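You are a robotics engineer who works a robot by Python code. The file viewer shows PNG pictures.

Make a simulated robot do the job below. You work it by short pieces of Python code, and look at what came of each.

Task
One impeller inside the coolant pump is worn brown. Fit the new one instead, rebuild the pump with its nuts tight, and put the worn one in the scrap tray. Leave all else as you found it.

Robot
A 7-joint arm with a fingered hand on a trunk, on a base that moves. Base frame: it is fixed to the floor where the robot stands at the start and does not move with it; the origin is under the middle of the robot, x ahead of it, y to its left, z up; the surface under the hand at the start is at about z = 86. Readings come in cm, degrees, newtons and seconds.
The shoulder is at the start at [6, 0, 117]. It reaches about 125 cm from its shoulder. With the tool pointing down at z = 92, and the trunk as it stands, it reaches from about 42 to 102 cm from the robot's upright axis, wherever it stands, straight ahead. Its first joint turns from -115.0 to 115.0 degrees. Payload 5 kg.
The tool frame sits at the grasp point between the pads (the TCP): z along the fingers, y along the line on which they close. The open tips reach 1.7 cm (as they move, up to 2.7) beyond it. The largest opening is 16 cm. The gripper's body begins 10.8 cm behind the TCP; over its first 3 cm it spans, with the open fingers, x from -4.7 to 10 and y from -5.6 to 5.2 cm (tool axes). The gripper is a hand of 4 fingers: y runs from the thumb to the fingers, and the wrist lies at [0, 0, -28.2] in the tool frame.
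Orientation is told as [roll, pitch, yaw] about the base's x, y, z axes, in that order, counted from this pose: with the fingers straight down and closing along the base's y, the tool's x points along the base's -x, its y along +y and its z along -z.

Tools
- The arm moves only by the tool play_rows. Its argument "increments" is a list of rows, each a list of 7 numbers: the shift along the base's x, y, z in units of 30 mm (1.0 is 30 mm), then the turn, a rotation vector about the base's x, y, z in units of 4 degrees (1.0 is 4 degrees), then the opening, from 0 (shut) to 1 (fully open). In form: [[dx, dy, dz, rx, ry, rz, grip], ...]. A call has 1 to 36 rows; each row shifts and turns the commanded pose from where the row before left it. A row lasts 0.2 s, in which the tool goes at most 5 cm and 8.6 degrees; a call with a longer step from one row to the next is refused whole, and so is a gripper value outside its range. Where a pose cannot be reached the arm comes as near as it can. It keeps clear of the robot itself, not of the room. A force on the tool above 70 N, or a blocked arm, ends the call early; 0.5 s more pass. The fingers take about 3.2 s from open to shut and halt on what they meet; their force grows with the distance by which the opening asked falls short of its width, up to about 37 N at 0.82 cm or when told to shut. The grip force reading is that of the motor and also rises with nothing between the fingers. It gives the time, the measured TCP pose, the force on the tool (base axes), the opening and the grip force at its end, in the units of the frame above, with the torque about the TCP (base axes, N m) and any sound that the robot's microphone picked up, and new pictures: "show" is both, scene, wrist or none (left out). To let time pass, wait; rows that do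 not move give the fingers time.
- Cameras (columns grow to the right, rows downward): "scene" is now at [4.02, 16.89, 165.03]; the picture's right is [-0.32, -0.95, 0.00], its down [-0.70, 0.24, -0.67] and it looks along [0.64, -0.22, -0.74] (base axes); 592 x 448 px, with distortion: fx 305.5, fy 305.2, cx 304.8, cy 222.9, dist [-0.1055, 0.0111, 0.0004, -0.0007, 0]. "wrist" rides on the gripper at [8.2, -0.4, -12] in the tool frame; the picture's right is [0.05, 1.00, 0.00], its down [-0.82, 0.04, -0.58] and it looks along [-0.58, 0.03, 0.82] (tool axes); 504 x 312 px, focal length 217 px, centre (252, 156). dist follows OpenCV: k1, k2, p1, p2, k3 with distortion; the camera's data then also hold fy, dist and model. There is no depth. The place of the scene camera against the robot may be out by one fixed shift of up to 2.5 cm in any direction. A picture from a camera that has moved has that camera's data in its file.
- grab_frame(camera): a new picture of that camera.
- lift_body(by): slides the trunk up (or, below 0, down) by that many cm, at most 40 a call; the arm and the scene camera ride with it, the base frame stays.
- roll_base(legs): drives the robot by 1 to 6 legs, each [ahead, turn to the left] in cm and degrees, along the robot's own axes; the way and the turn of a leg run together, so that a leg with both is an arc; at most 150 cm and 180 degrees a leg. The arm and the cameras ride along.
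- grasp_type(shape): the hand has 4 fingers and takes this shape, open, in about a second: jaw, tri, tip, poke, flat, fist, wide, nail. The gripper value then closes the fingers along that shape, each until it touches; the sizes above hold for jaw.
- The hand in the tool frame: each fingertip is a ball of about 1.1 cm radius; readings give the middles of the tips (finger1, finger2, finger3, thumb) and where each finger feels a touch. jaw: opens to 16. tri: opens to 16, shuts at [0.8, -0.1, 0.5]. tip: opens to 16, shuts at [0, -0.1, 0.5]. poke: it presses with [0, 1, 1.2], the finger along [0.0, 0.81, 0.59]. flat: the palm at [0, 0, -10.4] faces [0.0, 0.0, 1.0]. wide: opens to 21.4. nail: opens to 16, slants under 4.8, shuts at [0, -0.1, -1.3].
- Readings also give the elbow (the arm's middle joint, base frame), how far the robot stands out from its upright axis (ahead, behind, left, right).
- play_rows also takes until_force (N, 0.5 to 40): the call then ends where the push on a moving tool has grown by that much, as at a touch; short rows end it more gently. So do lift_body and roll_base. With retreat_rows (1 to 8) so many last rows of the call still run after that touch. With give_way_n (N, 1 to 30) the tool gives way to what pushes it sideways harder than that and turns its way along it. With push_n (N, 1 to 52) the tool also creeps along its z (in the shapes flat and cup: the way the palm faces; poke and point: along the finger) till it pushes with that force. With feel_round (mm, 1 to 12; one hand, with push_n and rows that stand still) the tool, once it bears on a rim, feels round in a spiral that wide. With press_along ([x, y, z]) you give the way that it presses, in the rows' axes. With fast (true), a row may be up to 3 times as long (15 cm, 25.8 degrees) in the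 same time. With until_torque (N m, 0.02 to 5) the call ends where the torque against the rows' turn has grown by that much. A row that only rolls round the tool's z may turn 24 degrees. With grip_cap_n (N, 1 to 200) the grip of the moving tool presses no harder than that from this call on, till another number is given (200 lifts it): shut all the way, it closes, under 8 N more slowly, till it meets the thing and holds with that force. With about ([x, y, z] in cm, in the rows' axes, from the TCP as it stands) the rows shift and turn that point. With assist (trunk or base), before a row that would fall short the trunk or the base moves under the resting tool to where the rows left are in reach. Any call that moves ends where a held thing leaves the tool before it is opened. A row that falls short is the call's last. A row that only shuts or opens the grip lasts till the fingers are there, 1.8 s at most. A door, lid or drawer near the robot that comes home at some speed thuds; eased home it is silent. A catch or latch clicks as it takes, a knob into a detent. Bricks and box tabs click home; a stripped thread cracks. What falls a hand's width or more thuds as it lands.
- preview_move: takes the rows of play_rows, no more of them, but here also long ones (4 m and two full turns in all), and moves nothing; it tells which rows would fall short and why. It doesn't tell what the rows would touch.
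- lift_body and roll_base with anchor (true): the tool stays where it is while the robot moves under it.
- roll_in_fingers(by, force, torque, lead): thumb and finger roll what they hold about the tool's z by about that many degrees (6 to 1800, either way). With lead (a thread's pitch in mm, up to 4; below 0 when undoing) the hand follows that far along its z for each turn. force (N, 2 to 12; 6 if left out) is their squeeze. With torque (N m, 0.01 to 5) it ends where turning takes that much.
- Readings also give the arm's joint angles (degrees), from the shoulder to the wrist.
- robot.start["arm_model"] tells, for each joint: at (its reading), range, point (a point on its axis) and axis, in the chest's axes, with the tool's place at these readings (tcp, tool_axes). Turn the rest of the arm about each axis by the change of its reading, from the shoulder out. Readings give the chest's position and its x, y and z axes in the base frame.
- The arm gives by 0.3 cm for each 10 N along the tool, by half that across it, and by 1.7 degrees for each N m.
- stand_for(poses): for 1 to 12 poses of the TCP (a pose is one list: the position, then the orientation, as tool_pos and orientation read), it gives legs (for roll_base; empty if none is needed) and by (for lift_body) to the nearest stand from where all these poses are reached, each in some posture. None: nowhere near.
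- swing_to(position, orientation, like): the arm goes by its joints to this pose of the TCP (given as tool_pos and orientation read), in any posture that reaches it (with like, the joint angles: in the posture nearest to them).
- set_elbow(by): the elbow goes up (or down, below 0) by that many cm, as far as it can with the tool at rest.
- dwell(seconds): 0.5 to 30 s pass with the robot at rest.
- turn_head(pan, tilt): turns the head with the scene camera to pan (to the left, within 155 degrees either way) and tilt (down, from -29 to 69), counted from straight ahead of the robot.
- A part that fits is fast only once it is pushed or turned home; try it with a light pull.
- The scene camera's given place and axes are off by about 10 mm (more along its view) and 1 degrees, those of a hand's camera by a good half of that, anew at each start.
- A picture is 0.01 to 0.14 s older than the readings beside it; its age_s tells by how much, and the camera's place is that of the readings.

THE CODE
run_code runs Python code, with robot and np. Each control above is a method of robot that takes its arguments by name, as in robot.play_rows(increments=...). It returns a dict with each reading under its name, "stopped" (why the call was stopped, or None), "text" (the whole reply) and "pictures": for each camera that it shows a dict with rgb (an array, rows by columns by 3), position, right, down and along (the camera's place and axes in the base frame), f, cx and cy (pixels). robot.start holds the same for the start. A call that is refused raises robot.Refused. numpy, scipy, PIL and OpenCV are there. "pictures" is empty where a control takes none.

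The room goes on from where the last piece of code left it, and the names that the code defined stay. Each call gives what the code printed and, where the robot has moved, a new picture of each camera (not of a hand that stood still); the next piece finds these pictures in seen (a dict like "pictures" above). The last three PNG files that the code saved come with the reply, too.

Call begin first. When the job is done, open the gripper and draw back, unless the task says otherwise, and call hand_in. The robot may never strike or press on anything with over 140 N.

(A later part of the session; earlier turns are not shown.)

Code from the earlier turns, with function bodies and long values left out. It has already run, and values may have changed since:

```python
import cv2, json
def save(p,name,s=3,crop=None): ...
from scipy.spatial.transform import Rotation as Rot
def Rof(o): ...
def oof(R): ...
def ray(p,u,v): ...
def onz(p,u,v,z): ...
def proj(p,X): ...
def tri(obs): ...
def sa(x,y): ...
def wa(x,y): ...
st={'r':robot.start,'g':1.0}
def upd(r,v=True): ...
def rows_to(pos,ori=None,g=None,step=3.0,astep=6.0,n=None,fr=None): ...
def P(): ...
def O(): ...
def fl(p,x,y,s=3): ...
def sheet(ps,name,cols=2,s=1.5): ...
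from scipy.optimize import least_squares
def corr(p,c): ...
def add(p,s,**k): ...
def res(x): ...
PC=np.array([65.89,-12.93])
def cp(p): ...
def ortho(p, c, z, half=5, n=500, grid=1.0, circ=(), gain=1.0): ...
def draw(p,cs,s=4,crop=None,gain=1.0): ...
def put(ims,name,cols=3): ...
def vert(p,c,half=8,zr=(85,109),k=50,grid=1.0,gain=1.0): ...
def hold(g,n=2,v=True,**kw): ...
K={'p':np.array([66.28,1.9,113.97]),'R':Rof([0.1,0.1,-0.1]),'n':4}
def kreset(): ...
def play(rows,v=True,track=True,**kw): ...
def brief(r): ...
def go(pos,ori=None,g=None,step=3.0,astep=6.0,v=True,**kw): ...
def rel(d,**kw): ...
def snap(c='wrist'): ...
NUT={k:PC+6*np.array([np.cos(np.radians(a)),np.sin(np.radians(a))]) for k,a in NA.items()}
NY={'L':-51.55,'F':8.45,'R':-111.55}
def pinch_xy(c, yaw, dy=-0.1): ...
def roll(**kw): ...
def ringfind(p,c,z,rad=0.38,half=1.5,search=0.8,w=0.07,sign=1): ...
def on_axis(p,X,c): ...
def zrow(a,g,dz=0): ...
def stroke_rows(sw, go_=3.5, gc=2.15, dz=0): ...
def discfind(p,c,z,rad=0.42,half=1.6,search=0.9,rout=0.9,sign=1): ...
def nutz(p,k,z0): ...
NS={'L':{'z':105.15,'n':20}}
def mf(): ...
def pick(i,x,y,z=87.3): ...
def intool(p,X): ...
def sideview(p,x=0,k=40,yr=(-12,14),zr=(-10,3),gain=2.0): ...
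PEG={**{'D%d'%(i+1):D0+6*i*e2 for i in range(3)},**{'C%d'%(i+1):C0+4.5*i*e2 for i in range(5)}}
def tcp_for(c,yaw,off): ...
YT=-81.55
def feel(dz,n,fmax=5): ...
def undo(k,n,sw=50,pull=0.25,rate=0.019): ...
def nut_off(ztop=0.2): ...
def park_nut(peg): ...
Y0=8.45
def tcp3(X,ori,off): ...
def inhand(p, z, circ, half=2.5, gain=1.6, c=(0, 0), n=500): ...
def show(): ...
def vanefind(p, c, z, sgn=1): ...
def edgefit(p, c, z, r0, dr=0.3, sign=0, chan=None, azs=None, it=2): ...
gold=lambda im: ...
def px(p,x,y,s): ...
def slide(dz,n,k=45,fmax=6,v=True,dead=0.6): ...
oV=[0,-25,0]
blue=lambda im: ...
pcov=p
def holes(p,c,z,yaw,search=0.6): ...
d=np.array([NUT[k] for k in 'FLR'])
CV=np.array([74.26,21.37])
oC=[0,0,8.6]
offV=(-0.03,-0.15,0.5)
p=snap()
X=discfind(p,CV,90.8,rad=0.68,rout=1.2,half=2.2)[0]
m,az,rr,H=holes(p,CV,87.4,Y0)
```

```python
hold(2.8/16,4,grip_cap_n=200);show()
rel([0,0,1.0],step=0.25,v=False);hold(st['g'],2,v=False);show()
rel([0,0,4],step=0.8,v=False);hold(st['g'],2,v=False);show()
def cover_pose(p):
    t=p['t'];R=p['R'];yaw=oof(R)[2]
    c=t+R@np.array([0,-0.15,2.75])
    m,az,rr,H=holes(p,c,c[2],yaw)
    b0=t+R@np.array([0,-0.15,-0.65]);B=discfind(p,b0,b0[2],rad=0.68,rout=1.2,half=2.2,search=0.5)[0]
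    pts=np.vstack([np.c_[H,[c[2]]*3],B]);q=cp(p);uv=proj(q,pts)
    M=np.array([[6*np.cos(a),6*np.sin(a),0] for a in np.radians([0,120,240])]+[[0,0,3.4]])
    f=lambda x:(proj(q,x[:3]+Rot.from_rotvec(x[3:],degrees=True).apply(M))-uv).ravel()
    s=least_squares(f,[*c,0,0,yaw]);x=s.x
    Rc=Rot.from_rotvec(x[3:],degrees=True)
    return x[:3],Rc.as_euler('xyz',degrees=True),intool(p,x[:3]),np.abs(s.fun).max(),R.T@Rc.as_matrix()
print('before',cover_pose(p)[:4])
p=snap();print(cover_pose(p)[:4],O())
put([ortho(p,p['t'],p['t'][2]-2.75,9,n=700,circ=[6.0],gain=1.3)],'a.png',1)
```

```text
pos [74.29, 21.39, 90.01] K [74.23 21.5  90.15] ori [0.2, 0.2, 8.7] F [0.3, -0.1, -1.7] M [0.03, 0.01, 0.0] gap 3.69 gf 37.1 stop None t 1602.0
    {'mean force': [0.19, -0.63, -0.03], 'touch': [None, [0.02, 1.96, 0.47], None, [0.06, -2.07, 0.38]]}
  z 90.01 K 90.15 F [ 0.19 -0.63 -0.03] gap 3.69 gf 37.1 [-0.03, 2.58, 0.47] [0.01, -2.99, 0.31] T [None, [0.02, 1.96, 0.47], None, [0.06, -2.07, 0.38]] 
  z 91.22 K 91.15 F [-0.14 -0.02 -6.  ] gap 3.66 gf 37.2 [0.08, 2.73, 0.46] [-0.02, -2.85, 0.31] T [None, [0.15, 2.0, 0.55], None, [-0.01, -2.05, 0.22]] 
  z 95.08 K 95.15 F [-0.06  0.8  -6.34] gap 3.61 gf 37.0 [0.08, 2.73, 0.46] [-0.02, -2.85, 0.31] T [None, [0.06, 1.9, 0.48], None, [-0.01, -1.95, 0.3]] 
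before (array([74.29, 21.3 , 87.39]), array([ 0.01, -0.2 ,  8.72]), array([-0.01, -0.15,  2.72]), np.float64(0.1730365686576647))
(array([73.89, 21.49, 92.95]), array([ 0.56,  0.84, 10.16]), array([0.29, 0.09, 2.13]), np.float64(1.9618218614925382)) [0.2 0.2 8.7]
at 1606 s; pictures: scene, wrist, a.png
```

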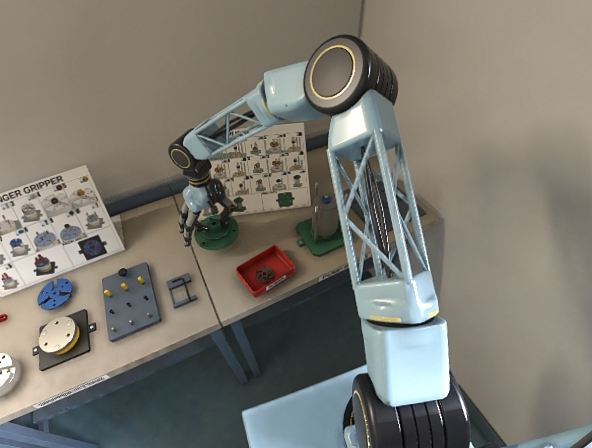

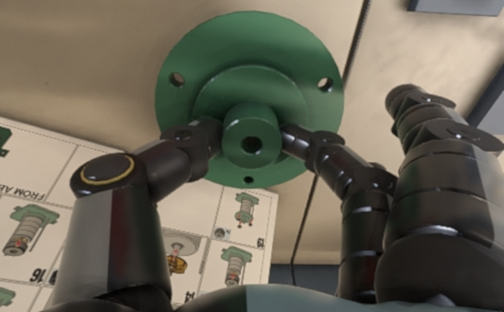

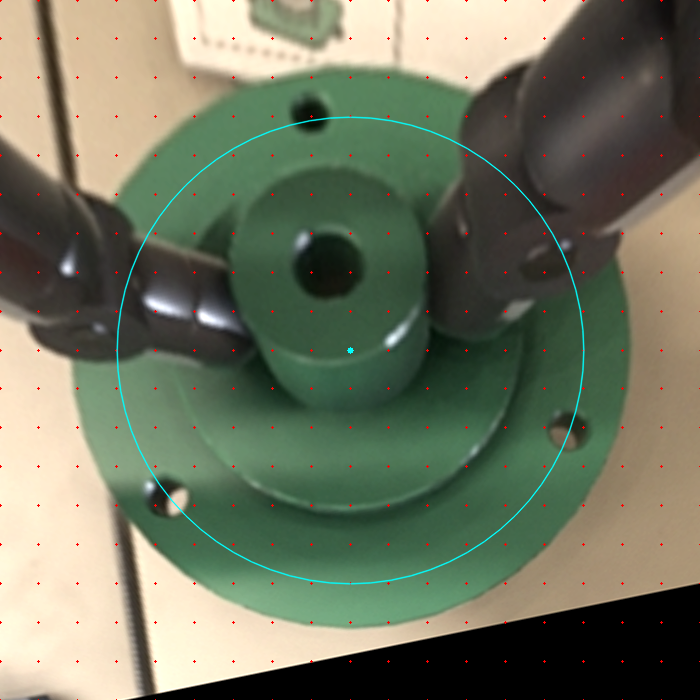

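```python
def greenp(p):
    q=dict(p);im=p['rgb'].astype(np.float32)
    g=(im[...,1]-im[...,0])/(im.sum(2)/3+25)
    q['rgb']=np.repeat(np.clip(g*500+20,0,255)[...,None],3,2).astype(np.uint8);return q
print(cover_pose(greenp(pcov))[:1] if False else '', cover_pose(greenp(p))[:4])
go([*K['p'][:2],113],oC,step=1.5,v=False)
go(tcp3([*PC,113],[0,0,Y0],(0,0,0)),Y0,step=1.2,v=False)
go(tcp3([*PC,110.5],[0,0,Y0],(0,0,0)),Y0,step=0.8,until_force=4,v=False);hold(st['g'],2,v=False);show()
p=snap();cp_=cover_pose(greenp(p));print(cp_[:4],O())
put([ortho(p,p['t'],p['t'][2]-2.75,9,n=700,circ=[6.0],gain=1.3),ortho(greenp(p),p['t'],p['t'][2]-2.75,9,n=700,circ=[6.0])],'a.png',2)
```

```text
(array([74.18, 21.48, 92.47]), array([-2.79, -1.59,  8.75]), array([0.01, 0.04, 2.6 ]), np.float64(0.9039032791263111))
  z 110.47 K 110.5 F [ 0.16  0.02 -5.85] gap 3.67 gf 36.6 [0.08, 2.73, 0.46] [-0.02, -2.85, 0.31] T [None, [0.09, 2.09, 0.64], None, [-0.03, -2.0, 0.26]] 
(array([ 65.82, -13.14, 107.5 ]), array([ 0.4 , -5.32,  9.17]), array([-0.01, -0.07,  2.96]), np.float64(1.5694035499130194)) [ 0.  -0.2  8.6]
at 1618 s; pictures: scene, wrist, a.png
```

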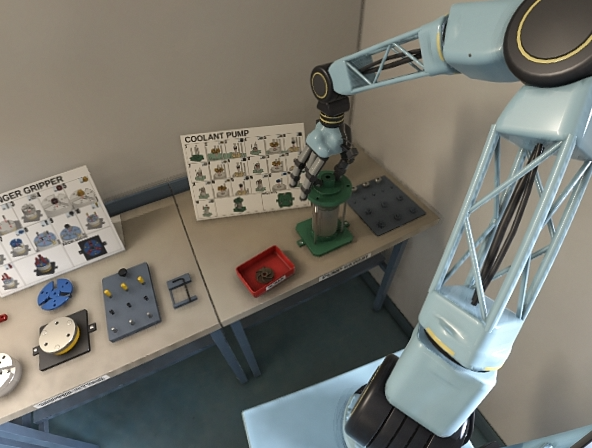

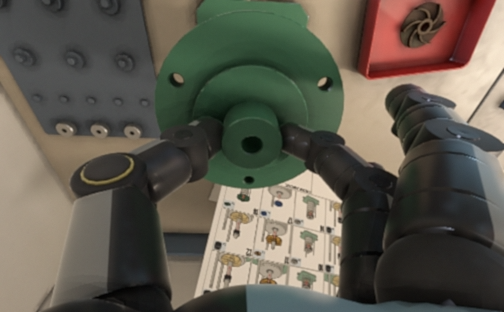

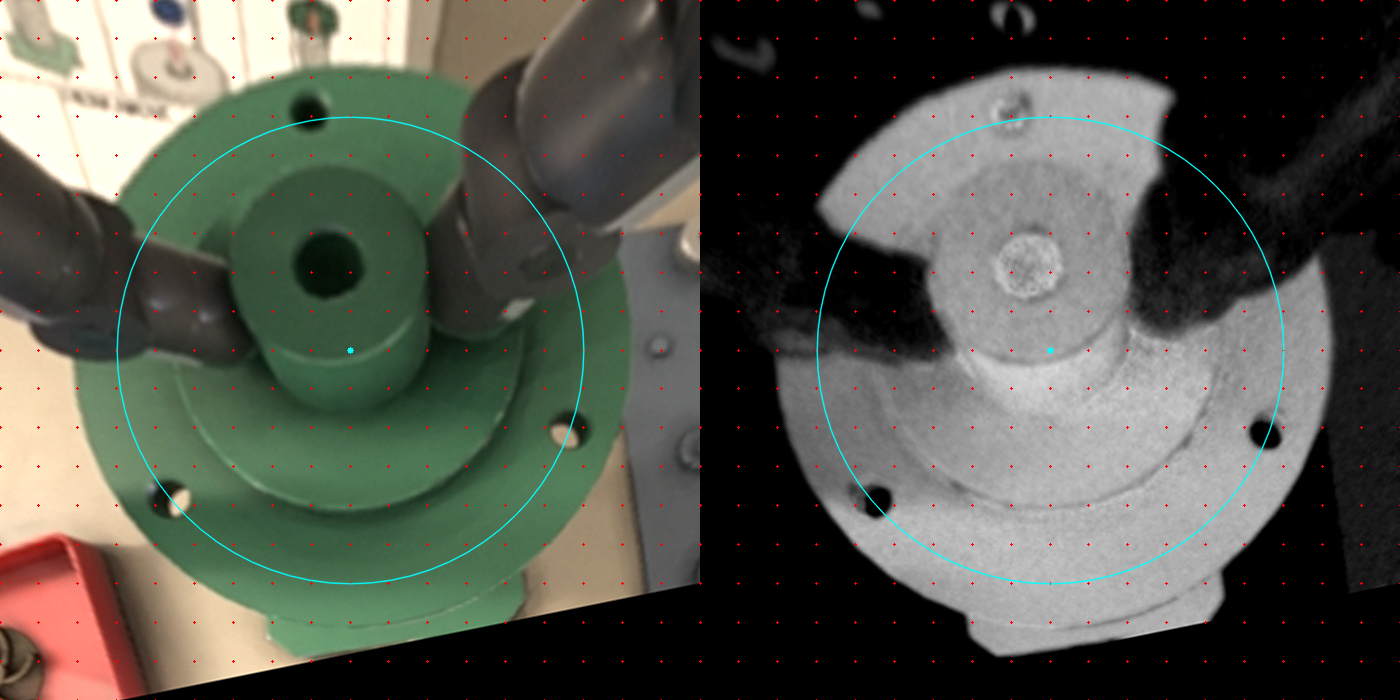

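```python
def devfind(p,c,z,rad=0.52,search=0.45,ret=False):
    half=1.5;n=150;im=ortho(p,c,z,half,n,grid=0).astype(np.float32)
    t=(np.arange(n)+.5)/50-half;rr=np.hypot(*np.meshgrid(t,t))
    med=np.median(im[(rr>rad+0.25)&(rr<rad+0.55)],0)
    dev=np.clip(np.linalg.norm(im-med,axis=2)/(0.5*np.linalg.norm(med)),0,1)
    m=int((rad+0.25)*50)+1;yy,xx=np.mgrid[-m:m+1,-m:m+1]/50;r2=np.hypot(xx,yy)
    a=(r2<rad)&(r2>rad-0.2);b=(r2>=rad)&(r2<rad+0.2);k=a/a.sum()-b/b.sum()
    f=cv2.filter2D(dev,-1,k.astype(np.float32));f[rr>search]=-9
    i,j=np.unravel_index(np.argmax(f),f.shape)
    return np.array([c[0]-t[i],c[1]-t[j],z])
def cover_pose(p,show_=False):
    t=p['t'];R=p['R'];yaw=oof(R)[2]
    c=t+R@np.array([0,-0.05,2.75])
    H=[devfind(p,c[:2]+6*np.array([np.cos(a),np.sin(a)]),c[2]) for a in np.radians(yaw+np.array([0,120,240]))]
    b0=t+R@np.array([0,-0.05,-0.65]);B=devfind(p,b0,b0[2],rad=0.68)
    pts=np.vstack([H,B]);q=cp(p);uv=proj(q,pts)
    M=np.array([[6*np.cos(a),6*np.sin(a),0] for a in np.radians([0,120,240])]+[[0,0,3.4]])
    f=lambda x:(proj(q,x[:3]+Rot.from_rotvec(x[3:],degrees=True).apply(M))-uv).ravel()
    s=least_squares(f,[*c,0,0,yaw]);x=s.x
    Rc=Rot.from_rotvec(x[3:],degrees=True)
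    if show_: put([ortho(p,h,h[2],1.2,n=300,circ=[0.52 if i<3 else 0.68],gain=1.5) for i,h in enumerate(pts)],'a.png',4)
    return x[:3],Rc.as_euler('xyz',degrees=True),intool(p,x[:3]),np.abs(s.fun).max(),R.T@Rc.as_matrix()
for i in range(3):
    p=snap();cp_=cover_pose(p,True);print(cp_[:4],O())
```

```text
(array([ 65.75, -13.04, 107.88]), array([-1.19, -0.39,  9.73]), array([0.03, 0.03, 2.58]), np.float64(0.1370873660833638)) [ 0.  -0.2  8.6]
(array([ 65.74, -13.05, 107.9 ]), array([-1.35, -0.33,  9.65]), array([0.04, 0.02, 2.56]), np.float64(0.07735628940889683)) [ 0.  -0.2  8.6]
(array([ 65.74, -13.05, 107.9 ]), array([-1.28, -0.35,  9.72]), array([0.04, 0.03, 2.56]), np.float64(0.0958982031709894)) [ 0.  -0.2  8.6]
at 1618 s; pictures: a.png
```

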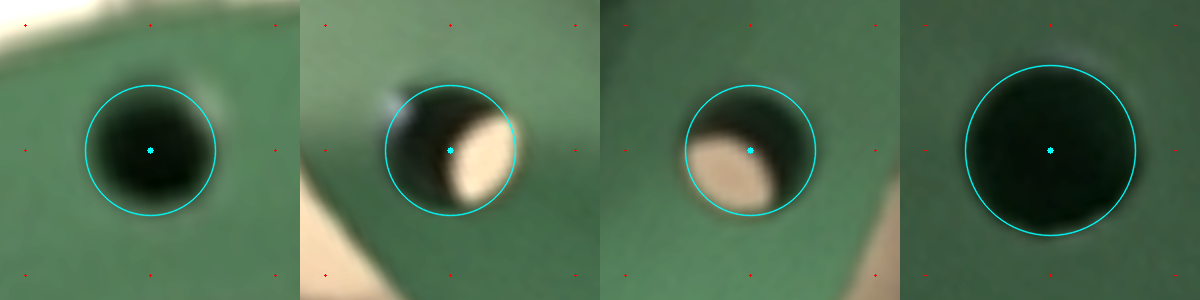

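```python
Rrel=cp_[4];offF=np.array([0.04,0.03,2.57])
Rt=Rot.from_euler('z',Y0,degrees=True).as_matrix()@Rrel.T
oF=oof(Rt);print(oF)
PC2=PC+np.array([0.06,0.0])
go(tcp3([*PC2,107.5],oF,offF),oF,step=0.4,astep=1,v=False)
go(tcp3([*PC2,106.25],oF,offF),oF,step=0.4,until_force=3,v=False);hold(st['g'],3,v=False);show()
def covlook(name='a.png',zt=104.45):
    p=snap();c=cover_pose(p);print(c[:4])
    ims=[]
    for k,a in (('L',120),('R',240)):
        ims.append(ortho(p,NUT[k],zt,1.2,n=450,circ=[0.38],gain=1.7))
        h=c[0]+6*np.array([np.cos(np.radians(c[1][2]+a)),np.sin(np.radians(c[1][2]+a)),0])
        ims.append(ortho(p,h,h[2]-1.4,1.2,n=450,circ=[0.48],gain=1.7))
    put(ims,name,4);return p,c
p,c=covlook()
```

```text
[1.29 0.18 7.33]
  z 108.87 K 108.82 F [ 0.01 -0.44 -5.72] gap 3.67 gf 37.3 [0.08, 2.73, 0.46] [-0.02, -2.85, 0.31] T [None, [0.11, 1.98, 0.52], None, [-0.03, -1.99, 0.24]] 
(array([ 65.88, -13.04, 106.37]), array([ 0.16, -0.13,  8.66]), array([0.05, 0.02, 2.57]), np.float64(0.2797581887623437))
at 1620 s; pictures: scene, wrist, a.png
```

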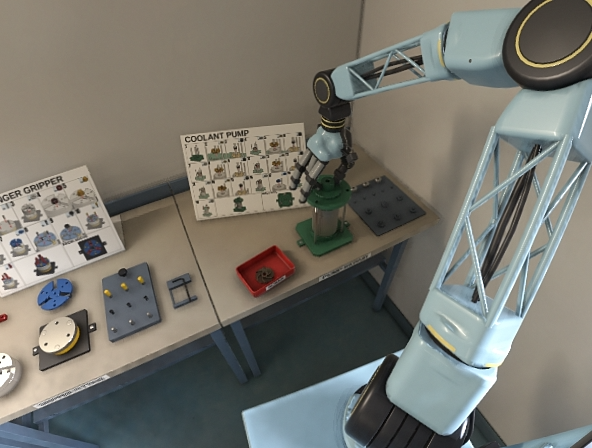

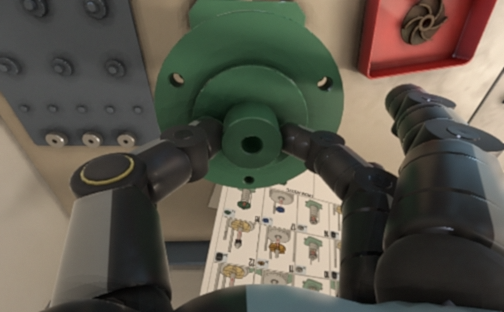

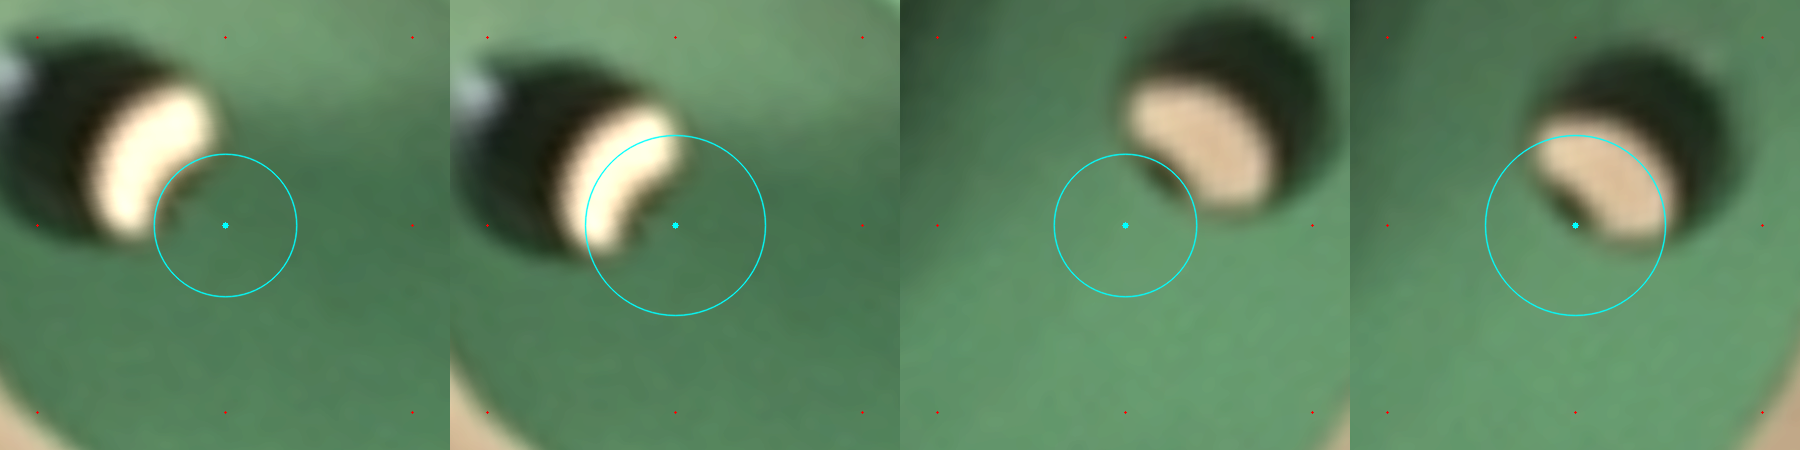

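```python
rel([0.02,0.09,0],v=False,track=False);hold(st['g'],2,v=False)
for i in range(7):
    slide(-0.15,1,fmax=9);print('    M',st['r']['moment'])
    if mf()[2]>-3.5: break
p,c=covlook()
```

```text
[ 66.03 -12.92 108.67] 108.67 [-0.09  0.09 -5.95] 3.67 37.2 [None, [0.14, 2.04, 0.53], None, [-0.01, -2.03, 0.28]] 
    M [-0.03, 0.0, 0.02]
[ 66.03 -12.92 108.52] 108.61 [ 0.24  0.05 -5.76] 3.67 36.6 [None, [0.01, 2.08, 0.44], None, [-0.03, -1.97, 0.31]] 
    M [0.04, 0.03, 0.0]
[ 66.03 -12.92 108.37] 108.51 [ 0.12 -0.02 -6.03] 3.67 37.6 [None, [0.05, 1.94, 0.49], None, [-0.04, -1.92, 0.35]] 
    M [0.01, 0.0, -0.03]
[ 66.03 -12.92 108.22] 108.29 [ 0.21  0.26 -6.07] 3.67 37.2 [None, [0.07, 1.93, 0.52], None, [0.03, -1.95, 0.31]] 
    M [-0.01, 0.01, -0.02]
[ 66.03 -12.92 108.07] 108.12 [-0.21 -0.12 -6.07] 3.61 37.0 [None, [0.08, 2.02, 0.58], None, [0.05, -2.02, 0.32]] 
    M [0.01, 0.0, -0.01]
[ 66.03 -12.92 107.92] 107.95 [ 0.01 -0.07 -5.51] 3.61 36.9 [None, [0.13, 1.98, 0.5], None, [-0.02, -2.08, 0.3]] 
    M [0.04, 0.04, 0.03]
[ 66.03 -12.92 107.77] 107.92 [-0.36  0.36 -6.22] 3.61 37.0 [None, [0.1, 2.07, 0.49], None, [0.02, -1.98, 0.35]] 
    M [0.03, 0.01, 0.0]
(array([ 65.84, -12.89, 105.31]), array([ 0.64, -0.12,  8.69]), array([0.04, 0.03, 2.59]), np.float64(0.2309182116035231))
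at 1628 s; pictures: scene, wrist, a.png
```

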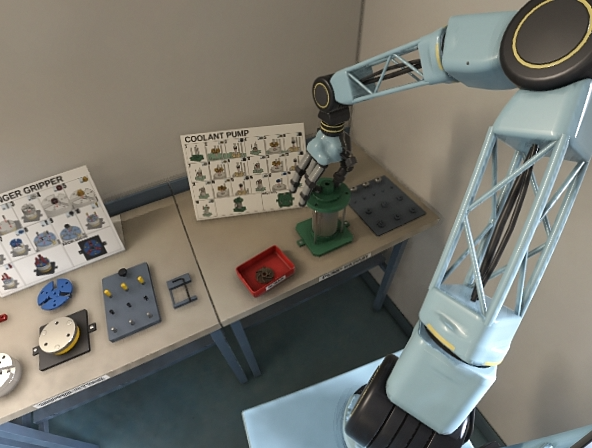

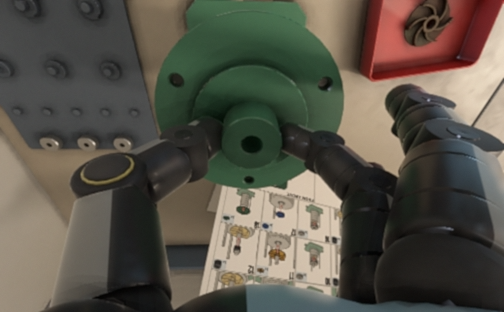

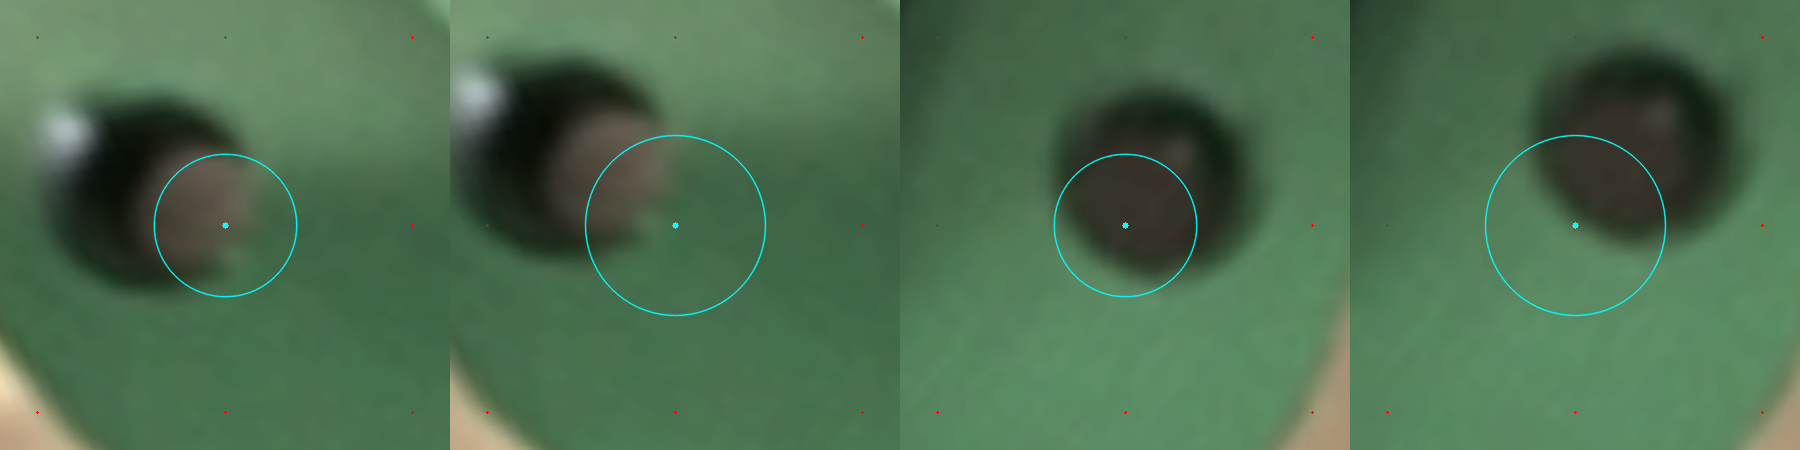

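```python
for i in range(20):
    slide(-0.3 if K['p'][2]>106.3 else -0.12,1,fmax=9);print('    M',st['r']['moment'])
    if mf()[2]>1.0: break
p=snap()
put([ortho(p,PC,102.9,9,n=700,circ=[6.0,7.2],gain=1.3),vert(p,PC,9,(92,110),k=39,gain=1.3)[:700,:700]],'a.png',2)
```

```text
[ 66.03 -12.92 107.47] 107.47 [ 0.06 -0.11 -5.98] 3.61 37.2 [None, [0.19, 1.98, 0.5], None, [0.03, -1.98, 0.34]] 
    M [0.03, 0.02, 0.0]
[ 66.03 -12.92 107.17] 107.31 [ 0.07 -0.22 -6.15] 3.61 37.1 [None, [0.13, 1.96, 0.48], None, [0.0, -2.03, 0.29]] 
    M [-0.01, -0.02, 0.01]
[ 66.03 -12.92 106.87] 106.89 [-0.04 -0.03 -5.78] 3.61 37.2 [None, [0.1, 2.01, 0.5], None, [0.06, -1.98, 0.23]] 
    M [-0.02, 0.01, -0.02]
[ 66.03 -12.92 106.57] 106.62 [-0.13 -0.01 -5.99] 3.61 36.6 [None, [0.09, 2.05, 0.58], None, [-0.04, -2.02, 0.26]] 
    M [-0.01, 0.0, -0.05]
[ 66.03 -12.92 106.27] 106.3 [ 0.4   0.1  -6.28] 3.61 36.8 [None, [0.11, 2.0, 0.51], None, [-0.02, -1.98, 0.36]] 
    M [0.01, 0.0, -0.01]
[ 66.03 -12.92 106.15] 106.2 [-0.14  0.32 -6.15] 3.61 37.0 [None, [0.15, 1.93, 0.47], None, [-0.05, -1.97, 0.32]] 
    M [-0.03, 0.0, -0.01]
[ 66.03 -12.92 106.03] 106.16 [ 0.28  0.05 -5.99] 3.61 36.9 [None, [0.16, 2.04, 0.55], None, [0.01, -1.98, 0.26]] 
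    M [0.02, -0.01, 0.04]
[ 66.03 -12.92 105.91] 106.07 [-0.35  0.28 -5.86] 3.61 36.8 [None, [0.14, 2.04, 0.52], None, [0.0, -2.0, 0.33]] 
    M [0.0, -0.02, -0.01]
[ 66.03 -12.92 105.79] 105.87 [-0.02 -0.05 -6.21] 3.61 37.3 [None, [0.04, 2.01, 0.48], None, [-0.09, -2.03, 0.27]] 
    M [-0.02, 0.04, -0.02]
[ 66.03 -12.92 105.67] 105.81 [-0.03  0.04 -6.04] 3.61 36.9 [None, [0.11, 2.04, 0.48], None, [0.04, -1.97, 0.24]] 
    M [-0.01, -0.02, -0.03]
[ 66.03 -12.92 105.55] 105.59 [ 0.08  0.24 -5.23] 3.61 36.8 [None, [0.12, 1.96, 0.54], None, [-0.07, -2.03, 0.26]] 
    M [-0.06, -0.05, 0.0]
[ 66.03 -12.92 105.43] 105.54 [-0.96  0.72 -3.2 ] 3.61 36.9 [None, [0.09, 1.96, 0.49], None, [0.05, -1.98, 0.31]] 
    M [-0.07, -0.02, 0.04]
[ 66.01 -12.91 105.31] 105.63 [-0.44  0.43 -0.18] 3.62 37.0 [None, [0.1, 2.0, 0.49], None, [-0.04, -1.98, 0.28]] 
    M [-0.1, 0.0, -0.04]
[ 66.01 -12.91 105.19] 105.62 [-0.56  0.17  2.8 ] 3.62 36.7 [None, [0.01, 1.96, 0.48], None, [-0.03, -2.04, 0.33]] 
    M [-0.09, 0.0, 0.0]
at 1640 s; pictures: scene, wrist, a.png
```

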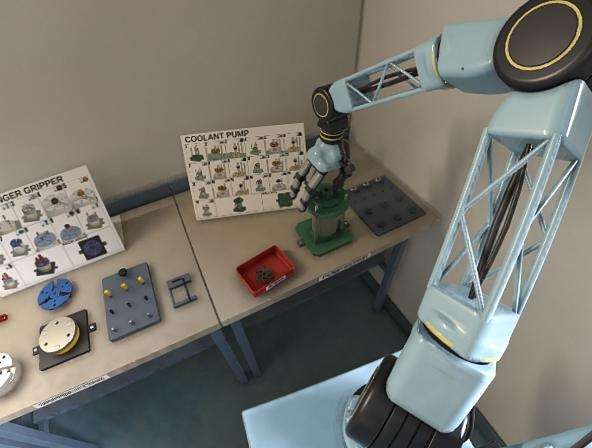

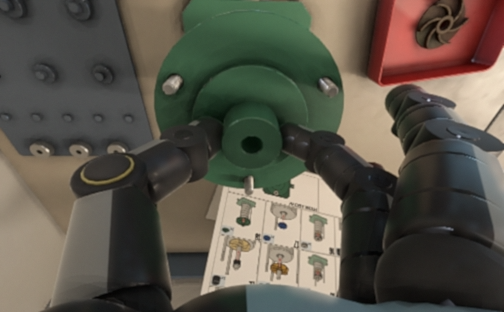

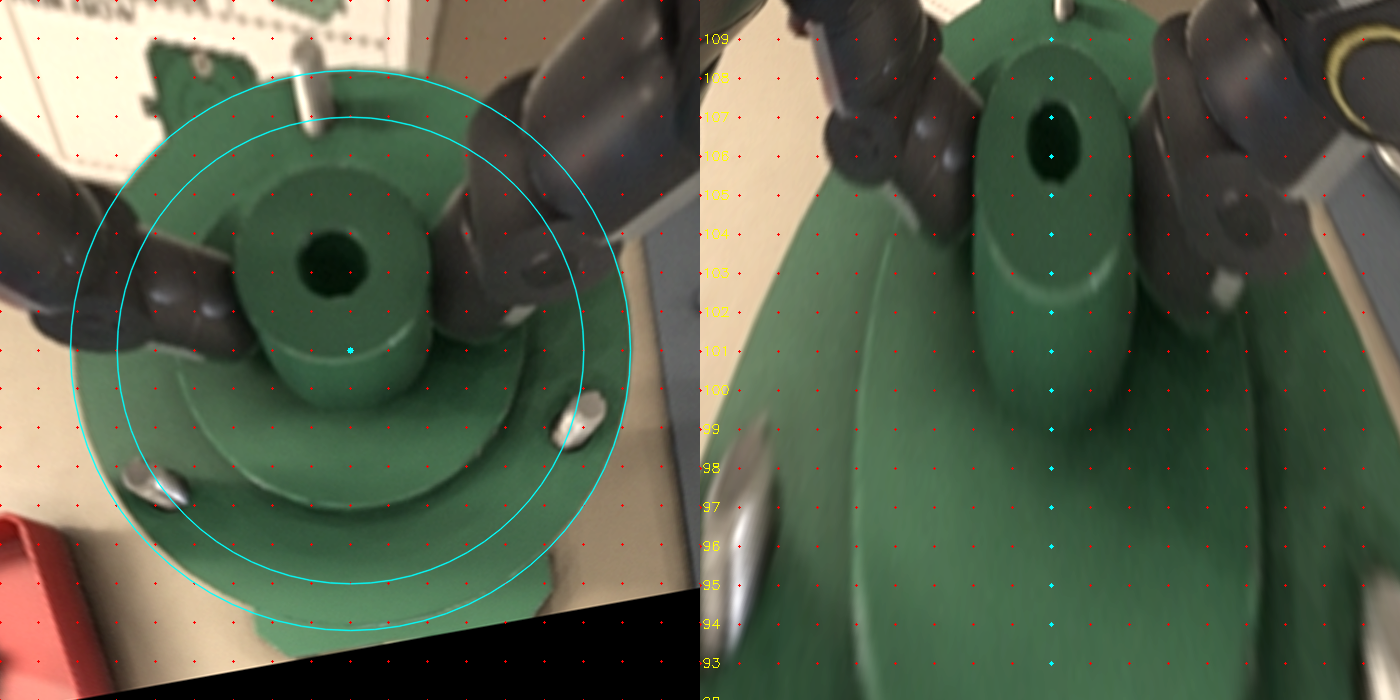

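```python
rel([0,0,0.2],v=False,track=False)
hold(5.6/16,4);show();kreset()
rel([0,0,3],step=0.7,until_force=4,v=False)
rel([0,0,6],step=1.5,v=False)
p=snap();a=ortho(p,PC,102.9,9,n=810,circ=[6.0,7.2],gain=1.3)
for k in 'FLR': print(k,NUT[k],discfind(p,NUT[k],104.45,rad=0.36,rout=0.7,search=0.6,sign=-1))
go([56,-12.9,114],oV,g=10/16,step=2,astep=4,v=False)
go([53,-12.9,102],oV,step=1.5,until_force=5)
p=snap()
put([a,vert(p,PC,9,(90,108),k=45,gain=1.4)],'a.png',2)
```

```text
pos [65.94, -13.06, 105.65] K [ 66.01 -12.91 105.39] ori [1.7, 0.1, 7.4] F [0.3, -0.6, 0.1] M [0.01, 0.0, 0.01] gap 5.7 gf 0.0 stop None t 1643.5
    {'mean force': [-0.14, -0.17, -0.47]}
  z 105.65 K 105.39 F [-0.14 -0.17 -0.47] gap 5.7 gf 0.0 [0.03, 3.87, 0.64] [-0.04, -3.99, 0.44] T None 
F [ 71.82 -12.05] (array([ 71.23, -12.08, 104.45]), np.float32(49.280293))
L [62.16 -8.23] (array([ 62.19,  -8.26, 104.45]), np.float32(40.381016))
R [ 63.69 -18.51] (array([ 63.4 , -18.28, 104.45]), np.float32(75.77871))
pos [52.9, -12.8, 101.89] K [ 52.98 -12.88 101.98] ori [-0.1, -25.1, -0.2] F [0.2, 0.5, -0.1] M [-0.02, -0.01, -0.01] gap 9.57 gf 0.0 stop None t 1654.2
at 1654 s; pictures: scene, wrist, a.png
```

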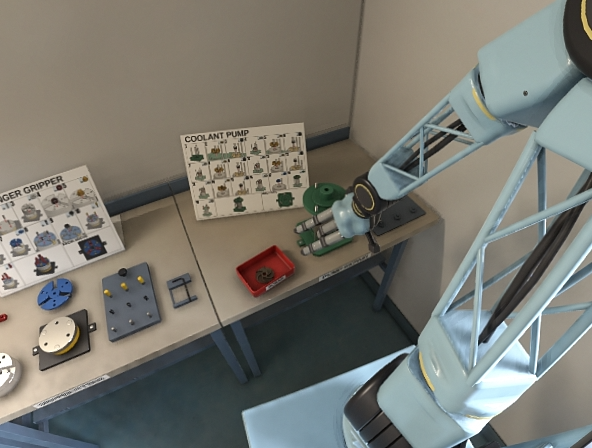

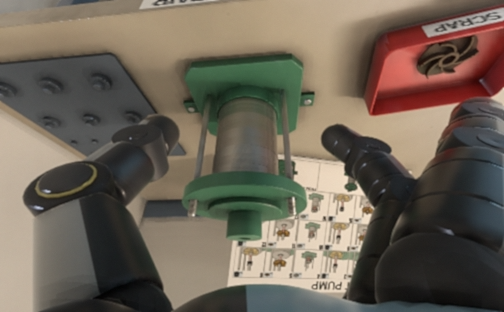

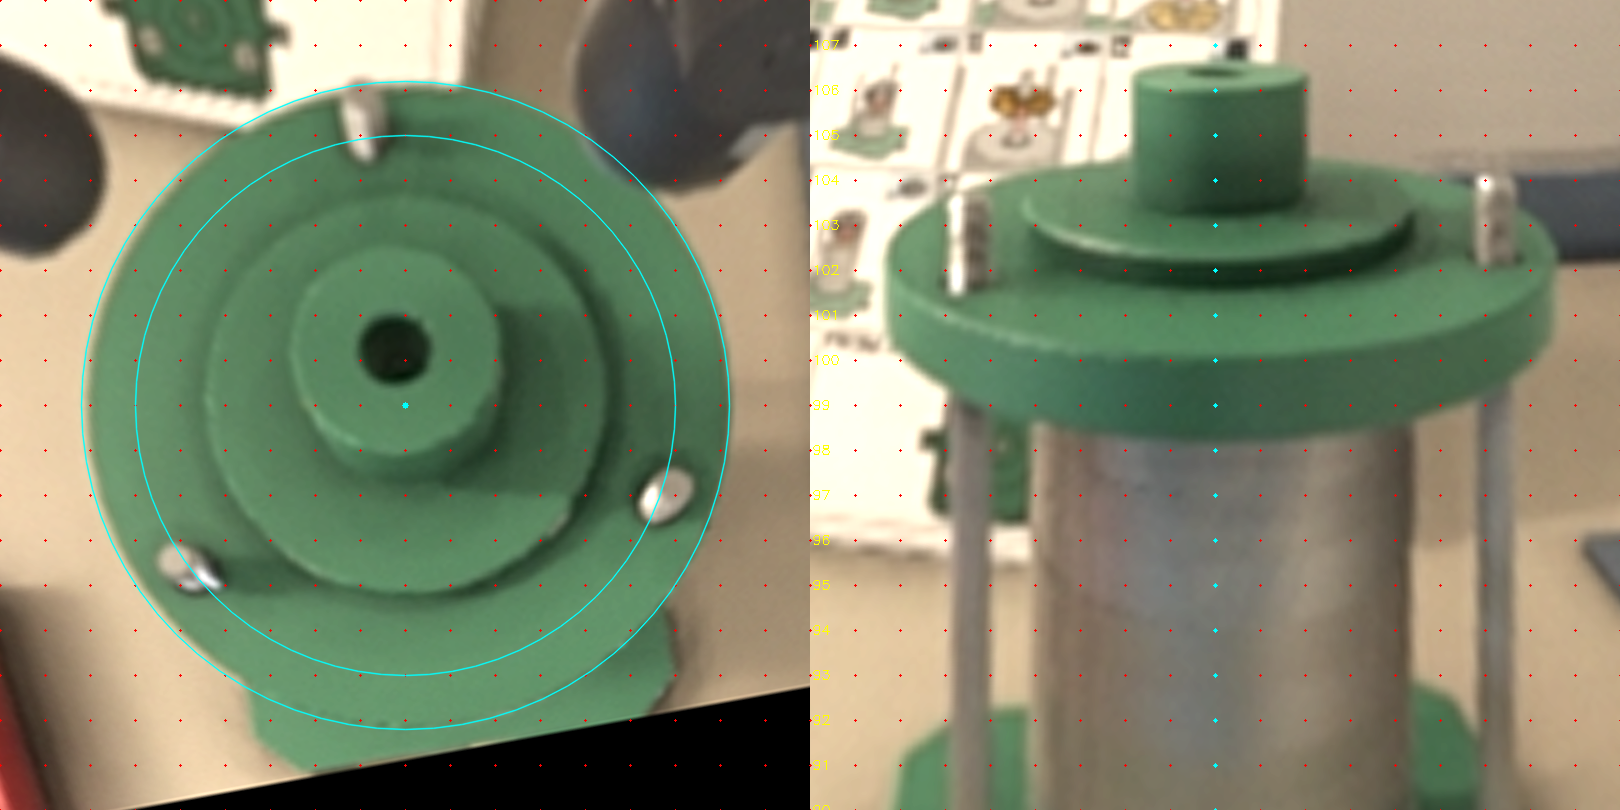

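```python
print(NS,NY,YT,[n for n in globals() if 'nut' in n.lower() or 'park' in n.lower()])
go([54,-12.9,114],oV,step=2,v=False)
go([70,-24,114],-40,step=2.5,astep=4,v=False)
offN=(0,-0.15,0.5)
D=PEG['D1']
go(tcp3([*D,108],[0,0,YT],offN),YT,g=4.2/16,step=2.5,astep=4,v=False);hold(4.2/16,3,v=False)
go(tcp3([*D,91.5],[0,0,YT],offN),YT,step=1.5,until_force=4);hold(4.2/16,2,v=False)
p=snap()
for k in ('D1','D2','D3'): print(k,PEG[k],discfind(p,PEG[k],88.45,search=0.6,rout=0.8))
put([ortho(p,D,88.45,3,n=600,circ=[0.42,1.4],gain=1.4)],'a.png',1)
```

```text
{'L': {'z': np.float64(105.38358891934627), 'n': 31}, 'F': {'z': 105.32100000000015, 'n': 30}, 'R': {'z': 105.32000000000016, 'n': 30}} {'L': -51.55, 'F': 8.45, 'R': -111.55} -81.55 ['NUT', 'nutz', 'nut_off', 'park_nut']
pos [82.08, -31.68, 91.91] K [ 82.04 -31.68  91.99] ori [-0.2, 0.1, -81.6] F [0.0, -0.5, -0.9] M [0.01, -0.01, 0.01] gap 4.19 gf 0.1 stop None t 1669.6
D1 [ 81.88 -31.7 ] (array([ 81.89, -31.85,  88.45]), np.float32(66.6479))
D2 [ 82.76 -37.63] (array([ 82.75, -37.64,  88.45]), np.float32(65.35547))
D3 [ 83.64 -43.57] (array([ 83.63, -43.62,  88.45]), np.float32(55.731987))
at 1670 s; pictures: scene, wrist, a.png
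```

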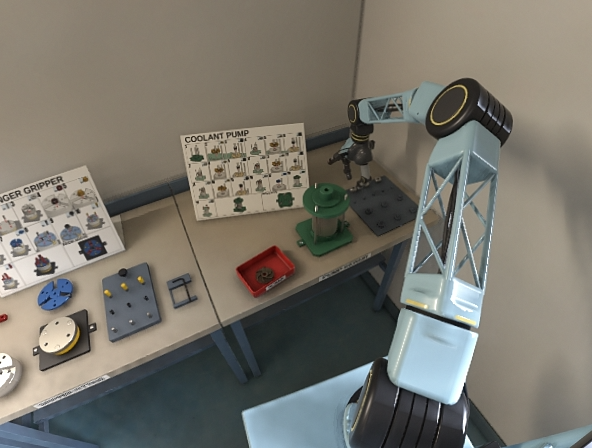

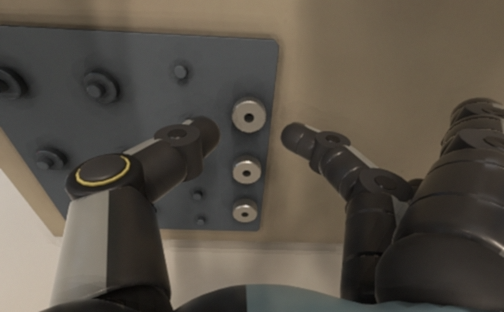

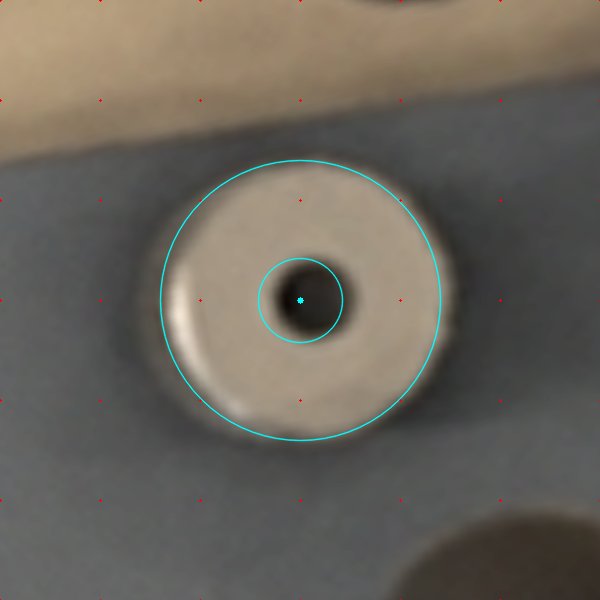

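```python
def pick_nut(X):
    o=[0,0,YT];off=(0,-0.12,0.5)
    go(tcp3([*X,88.9],o,off),YT,g=3.8/16,step=0.7,until_force=4,v=False)
    go(tcp3([*X,88.15],o,off),YT,step=0.3,until_force=3,v=False);hold(3.8/16,2,v=False);show()
    p=snap();Y=discfind(p,X,88.45,search=0.6,rout=0.8)[0];e=intool(p,Y);print('in tool',e)
    d=p['R']@np.array([e[0]-off[0],e[1]-off[1],0])
    if np.linalg.norm(d)>0.05: rel([d[0],d[1],0],v=False,track=False)
    hold(2.0/16,3,v=False);show()
    rel([0,0,0.8],step=0.3,v=False);show()
    rel([0,0,3],step=0.8,v=False);hold(st['g'],2,v=False);show()
    p=snap();o_=nut_off(-0.2);print('held',o_)
    put([inhand(p,0.2,[0.42,1.4],half=2.5,c=o_[:2],n=600)],'a.png',1)
    return o_
on=pick_nut(np.array([81.89,-31.82]))
```

```text
  z 88.62 K 88.64 F [-0.27 -0.25  0.13] gap 3.89 gf 0.0 [-0.04, 3.0, 0.51] [0.0, -3.05, 0.4] T None 
in tool [ 0.02 -0.    0.22]
  z 88.73 K 88.64 F [-0.1  -0.22 -0.03] gap 2.38 gf 16.4 [0.07, 1.93, 0.57] [0.02, -2.4, 0.34] T [None, [-0.04, 1.33, 0.53], None, [0.03, -1.38, 0.38]] 
  z 89.36 K 89.43 F [-0.2  0.1 -0.4] gap 2.33 gf 15.7 [0.07, 1.93, 0.57] [0.02, -2.4, 0.34] T [None, [0.01, 1.28, 0.62], None, [0.08, -1.42, 0.41]] 
  z 92.37 K 92.42 F [ 0.08 -0.19 -0.63] gap 2.33 gf 15.5 [0.07, 1.93, 0.57] [0.02, -2.4, 0.34] T [None, [0.0, 1.34, 0.52], None, [0.0, -1.38, 0.38]] 
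held [-0.05 -0.02  0.2 ]
at 1678 s; pictures: scene, wrist, a.png
```

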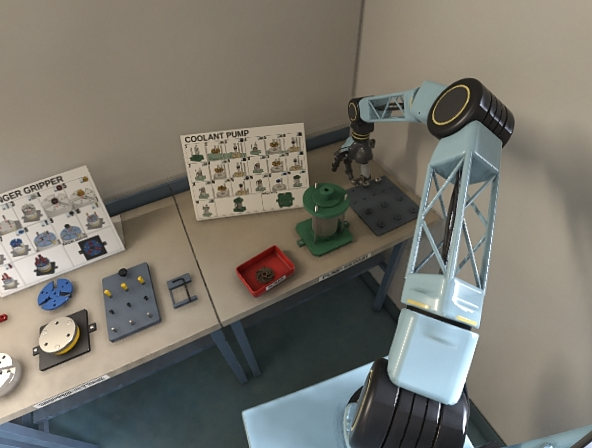

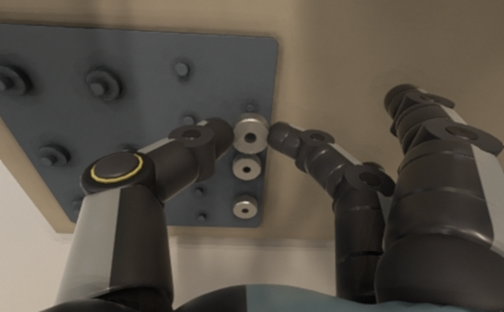

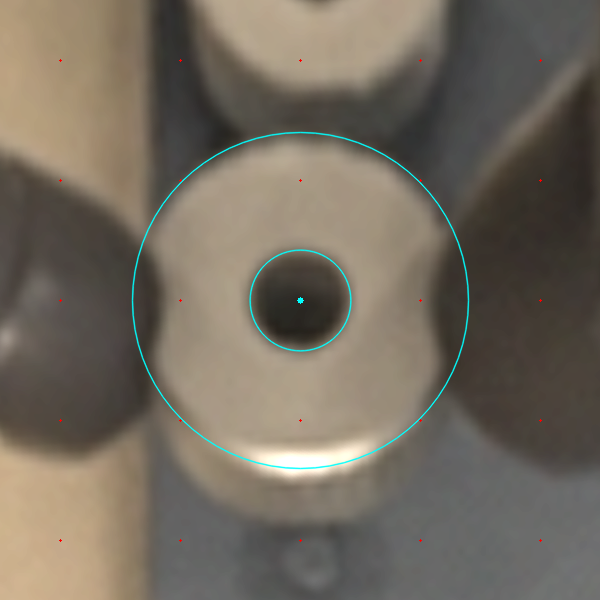

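```python
def hover_nut(k,on,yaw=None):
    yaw=NY[k] if yaw is None else yaw
    o=[0,0,yaw];offB=np.array([on[0],on[1],2.05])
    go([*K['p'][:2],113],step=2.0,v=False)
    go(tcp3([*NUT[k],111],o,offB),yaw,step=2.0,astep=4,v=False)
    go(tcp3([*NUT[k],106.6],o,offB),yaw,step=1.0,until_force=4,v=False);hold(st['g'],3,v=False);show()
    p=snap();o_=nut_off(-0.2)
    print('held',o_,'rod in tool',intool(p,np.r_[NUT[k],104.45]))
    put([inhand(p,0.2,[0.42,1.4],half=2.5,c=o_[:2],n=600),inhand(p,2.05,[0.42,1.4],half=2.5,c=o_[:2],n=600),ortho(p,NUT[k],104.45,1.5,n=600,circ=[0.38],gain=1.3)],'a.png',3)
    return o_
on=hover_nut('L',on)
```

```text
z 108.62 K 108.64 F [-0.05 -0.02 -0.64] gap 2.33 gf 15.4 [0.07, 1.93, 0.57] [0.02, -2.4, 0.34] T [None, [0.0, 1.29, 0.72], None, [-0.01, -1.35, 0.44]] 
held [-0.04  0.    0.2 ] rod in tool [-0.1   0.08  4.21]
at 1688 s; pictures: scene, wrist, a.png
```

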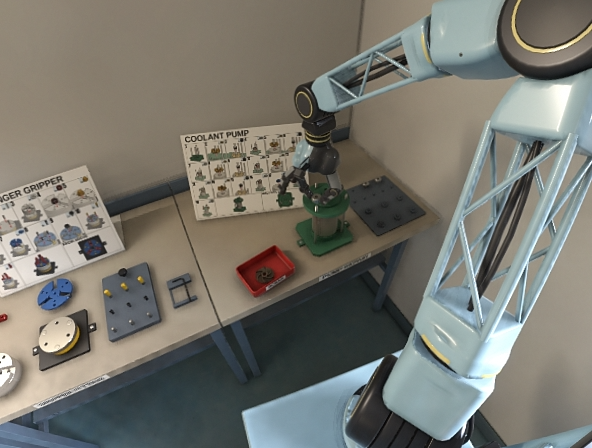

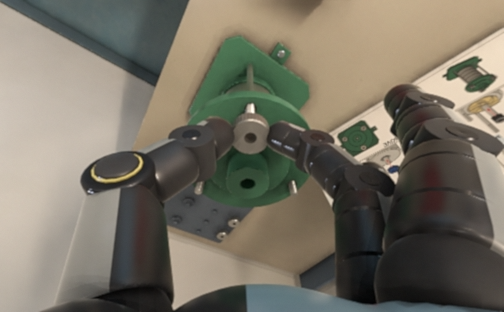

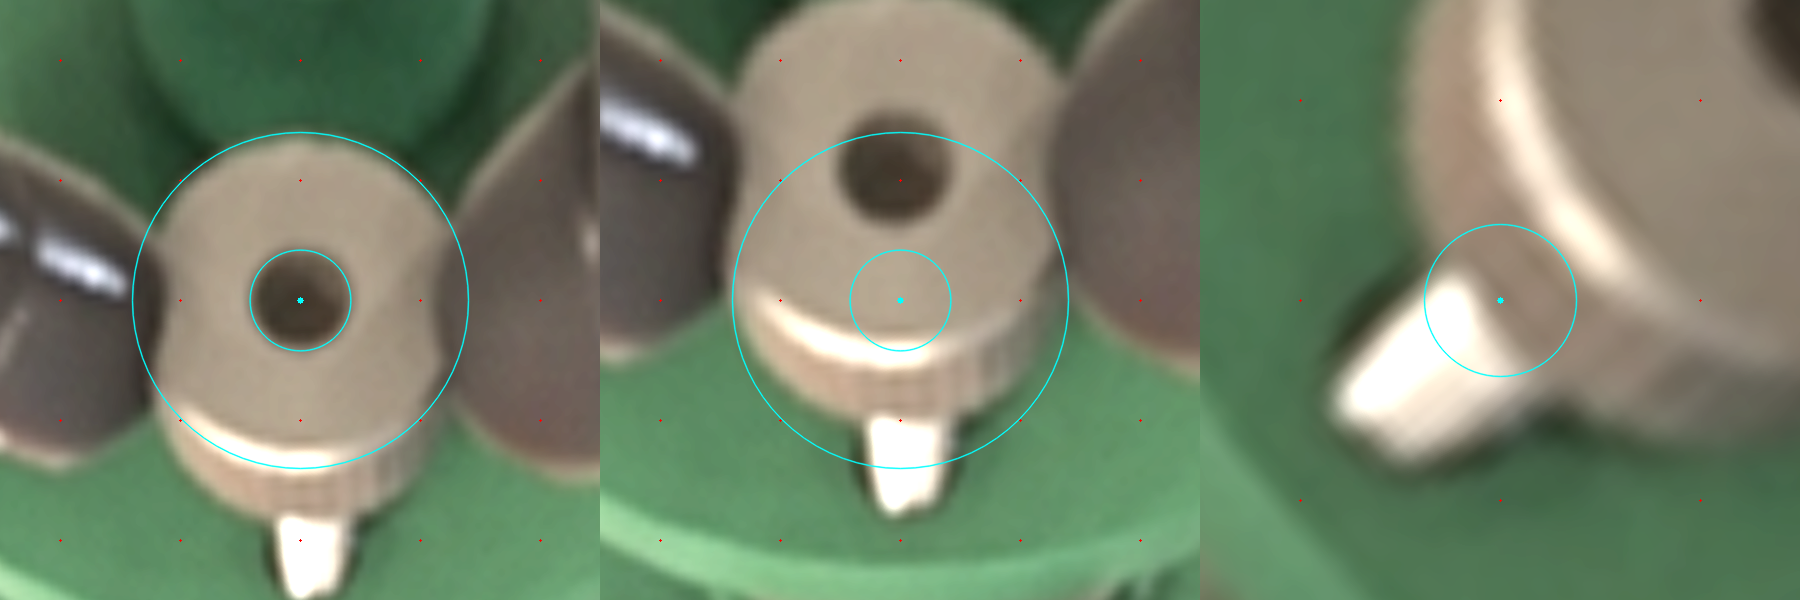

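```python
p=snap()
a=ortho(p,NUT['L'],102.95,1.5,n=600,circ=[0.38,0.5],gain=1.0)
k='L';o=[0,0,NY[k]]
go(tcp3([*NUT[k],104.75],o,(on[0],on[1],2.05)),NY[k],step=0.5,until_force=3,v=False);hold(st['g'],2,v=False);show()
for i in range(12):
    slide(-0.12,1,fmax=5)
    if mf()[2]>1.2: break
p=snap()
put([a,inhand(p,0.2,[0.42,1.4],half=2.5,c=on[:2],n=600)],'a.png',2);print(nut_off(-0.2))
```

```text
z 106.65 K 106.77 F [-0.18  0.02 -0.55] gap 2.33 gf 15.9 [0.07, 1.93, 0.57] [0.02, -2.4, 0.34] T [None, [0.04, 1.3, 0.62], None, [-0.02, -1.33, 0.4]] 
[ 62.12  -8.2  106.65] 106.61 [-0.21 -0.08 -0.5 ] 2.33 16.1 [None, [0.04, 1.31, 0.57], None, [-0.02, -1.4, 0.43]] 
[ 62.12  -8.2  106.53] 106.53 [ 0.1   0.14 -0.57] 2.33 15.4 [None, [0.04, 1.32, 0.63], None, [0.02, -1.42, 0.35]] 
[ 62.12  -8.2  106.41] 106.4 [ 0.39  0.43 -0.47] 2.33 15.2 [None, [0.01, 1.32, 0.63], None, [-0.01, -1.42, 0.43]] 
[ 62.12  -8.2  106.29] 106.33 [ 0.18  0.31 -0.34] 2.33 14.9 [None, [-0.01, 1.2, 0.61], None, [0.09, -1.34, 0.42]] 
[ 62.12  -8.2  106.17] 106.16 [ 0.4   0.01 -0.75] 2.33 15.5 [None, [-0.05, 1.36, 0.57], None, [-0.07, -1.4, 0.35]] 
[ 62.12  -8.2  106.05] 106.13 [-0.09  0.23 -0.46] 2.33 15.0 [None, [-0.03, 1.29, 0.63], None, [0.03, -1.43, 0.45]] 
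[ 62.12  -8.2  105.93] 106.03 [ 0.32 -0.17 -0.08] 2.33 14.8 [None, [0.06, 1.29, 0.65], None, [-0.02, -1.46, 0.38]] 
[ 62.12  -8.2  105.81] 105.81 [ 0.78 -0.41 -0.67] 2.33 15.5 [None, [-0.04, 1.34, 0.6], None, [0.02, -1.42, 0.45]] 
[ 62.14  -8.2  105.69] 105.64 [ 0.14 -0.17 -0.85] 2.33 15.7 [None, [-0.05, 1.36, 0.53], None, [-0.03, -1.37, 0.37]] 
[ 62.14  -8.2  105.57] 105.66 [ 1.34 -0.17 -0.95] 2.33 15.1 [None, [0.01, 1.33, 0.61], None, [0.02, -1.38, 0.42]] 
[ 62.17  -8.2  105.45] 105.5 [ 1.82 -1.5  -1.64] 2.33 15.3 [None, [-0.05, 1.32, 0.58], None, [0.01, -1.42, 0.37]] 
[ 62.21  -8.23 105.33] 105.48 [ 2.54 -1.57 -0.36] 2.33 15.0 [None, [-0.01, 1.4, 0.58], None, [0.06, -1.44, 0.45]] 
[-0.07  0.01  0.2 ]
at 1700 s; pictures: scene, wrist, a.png
```

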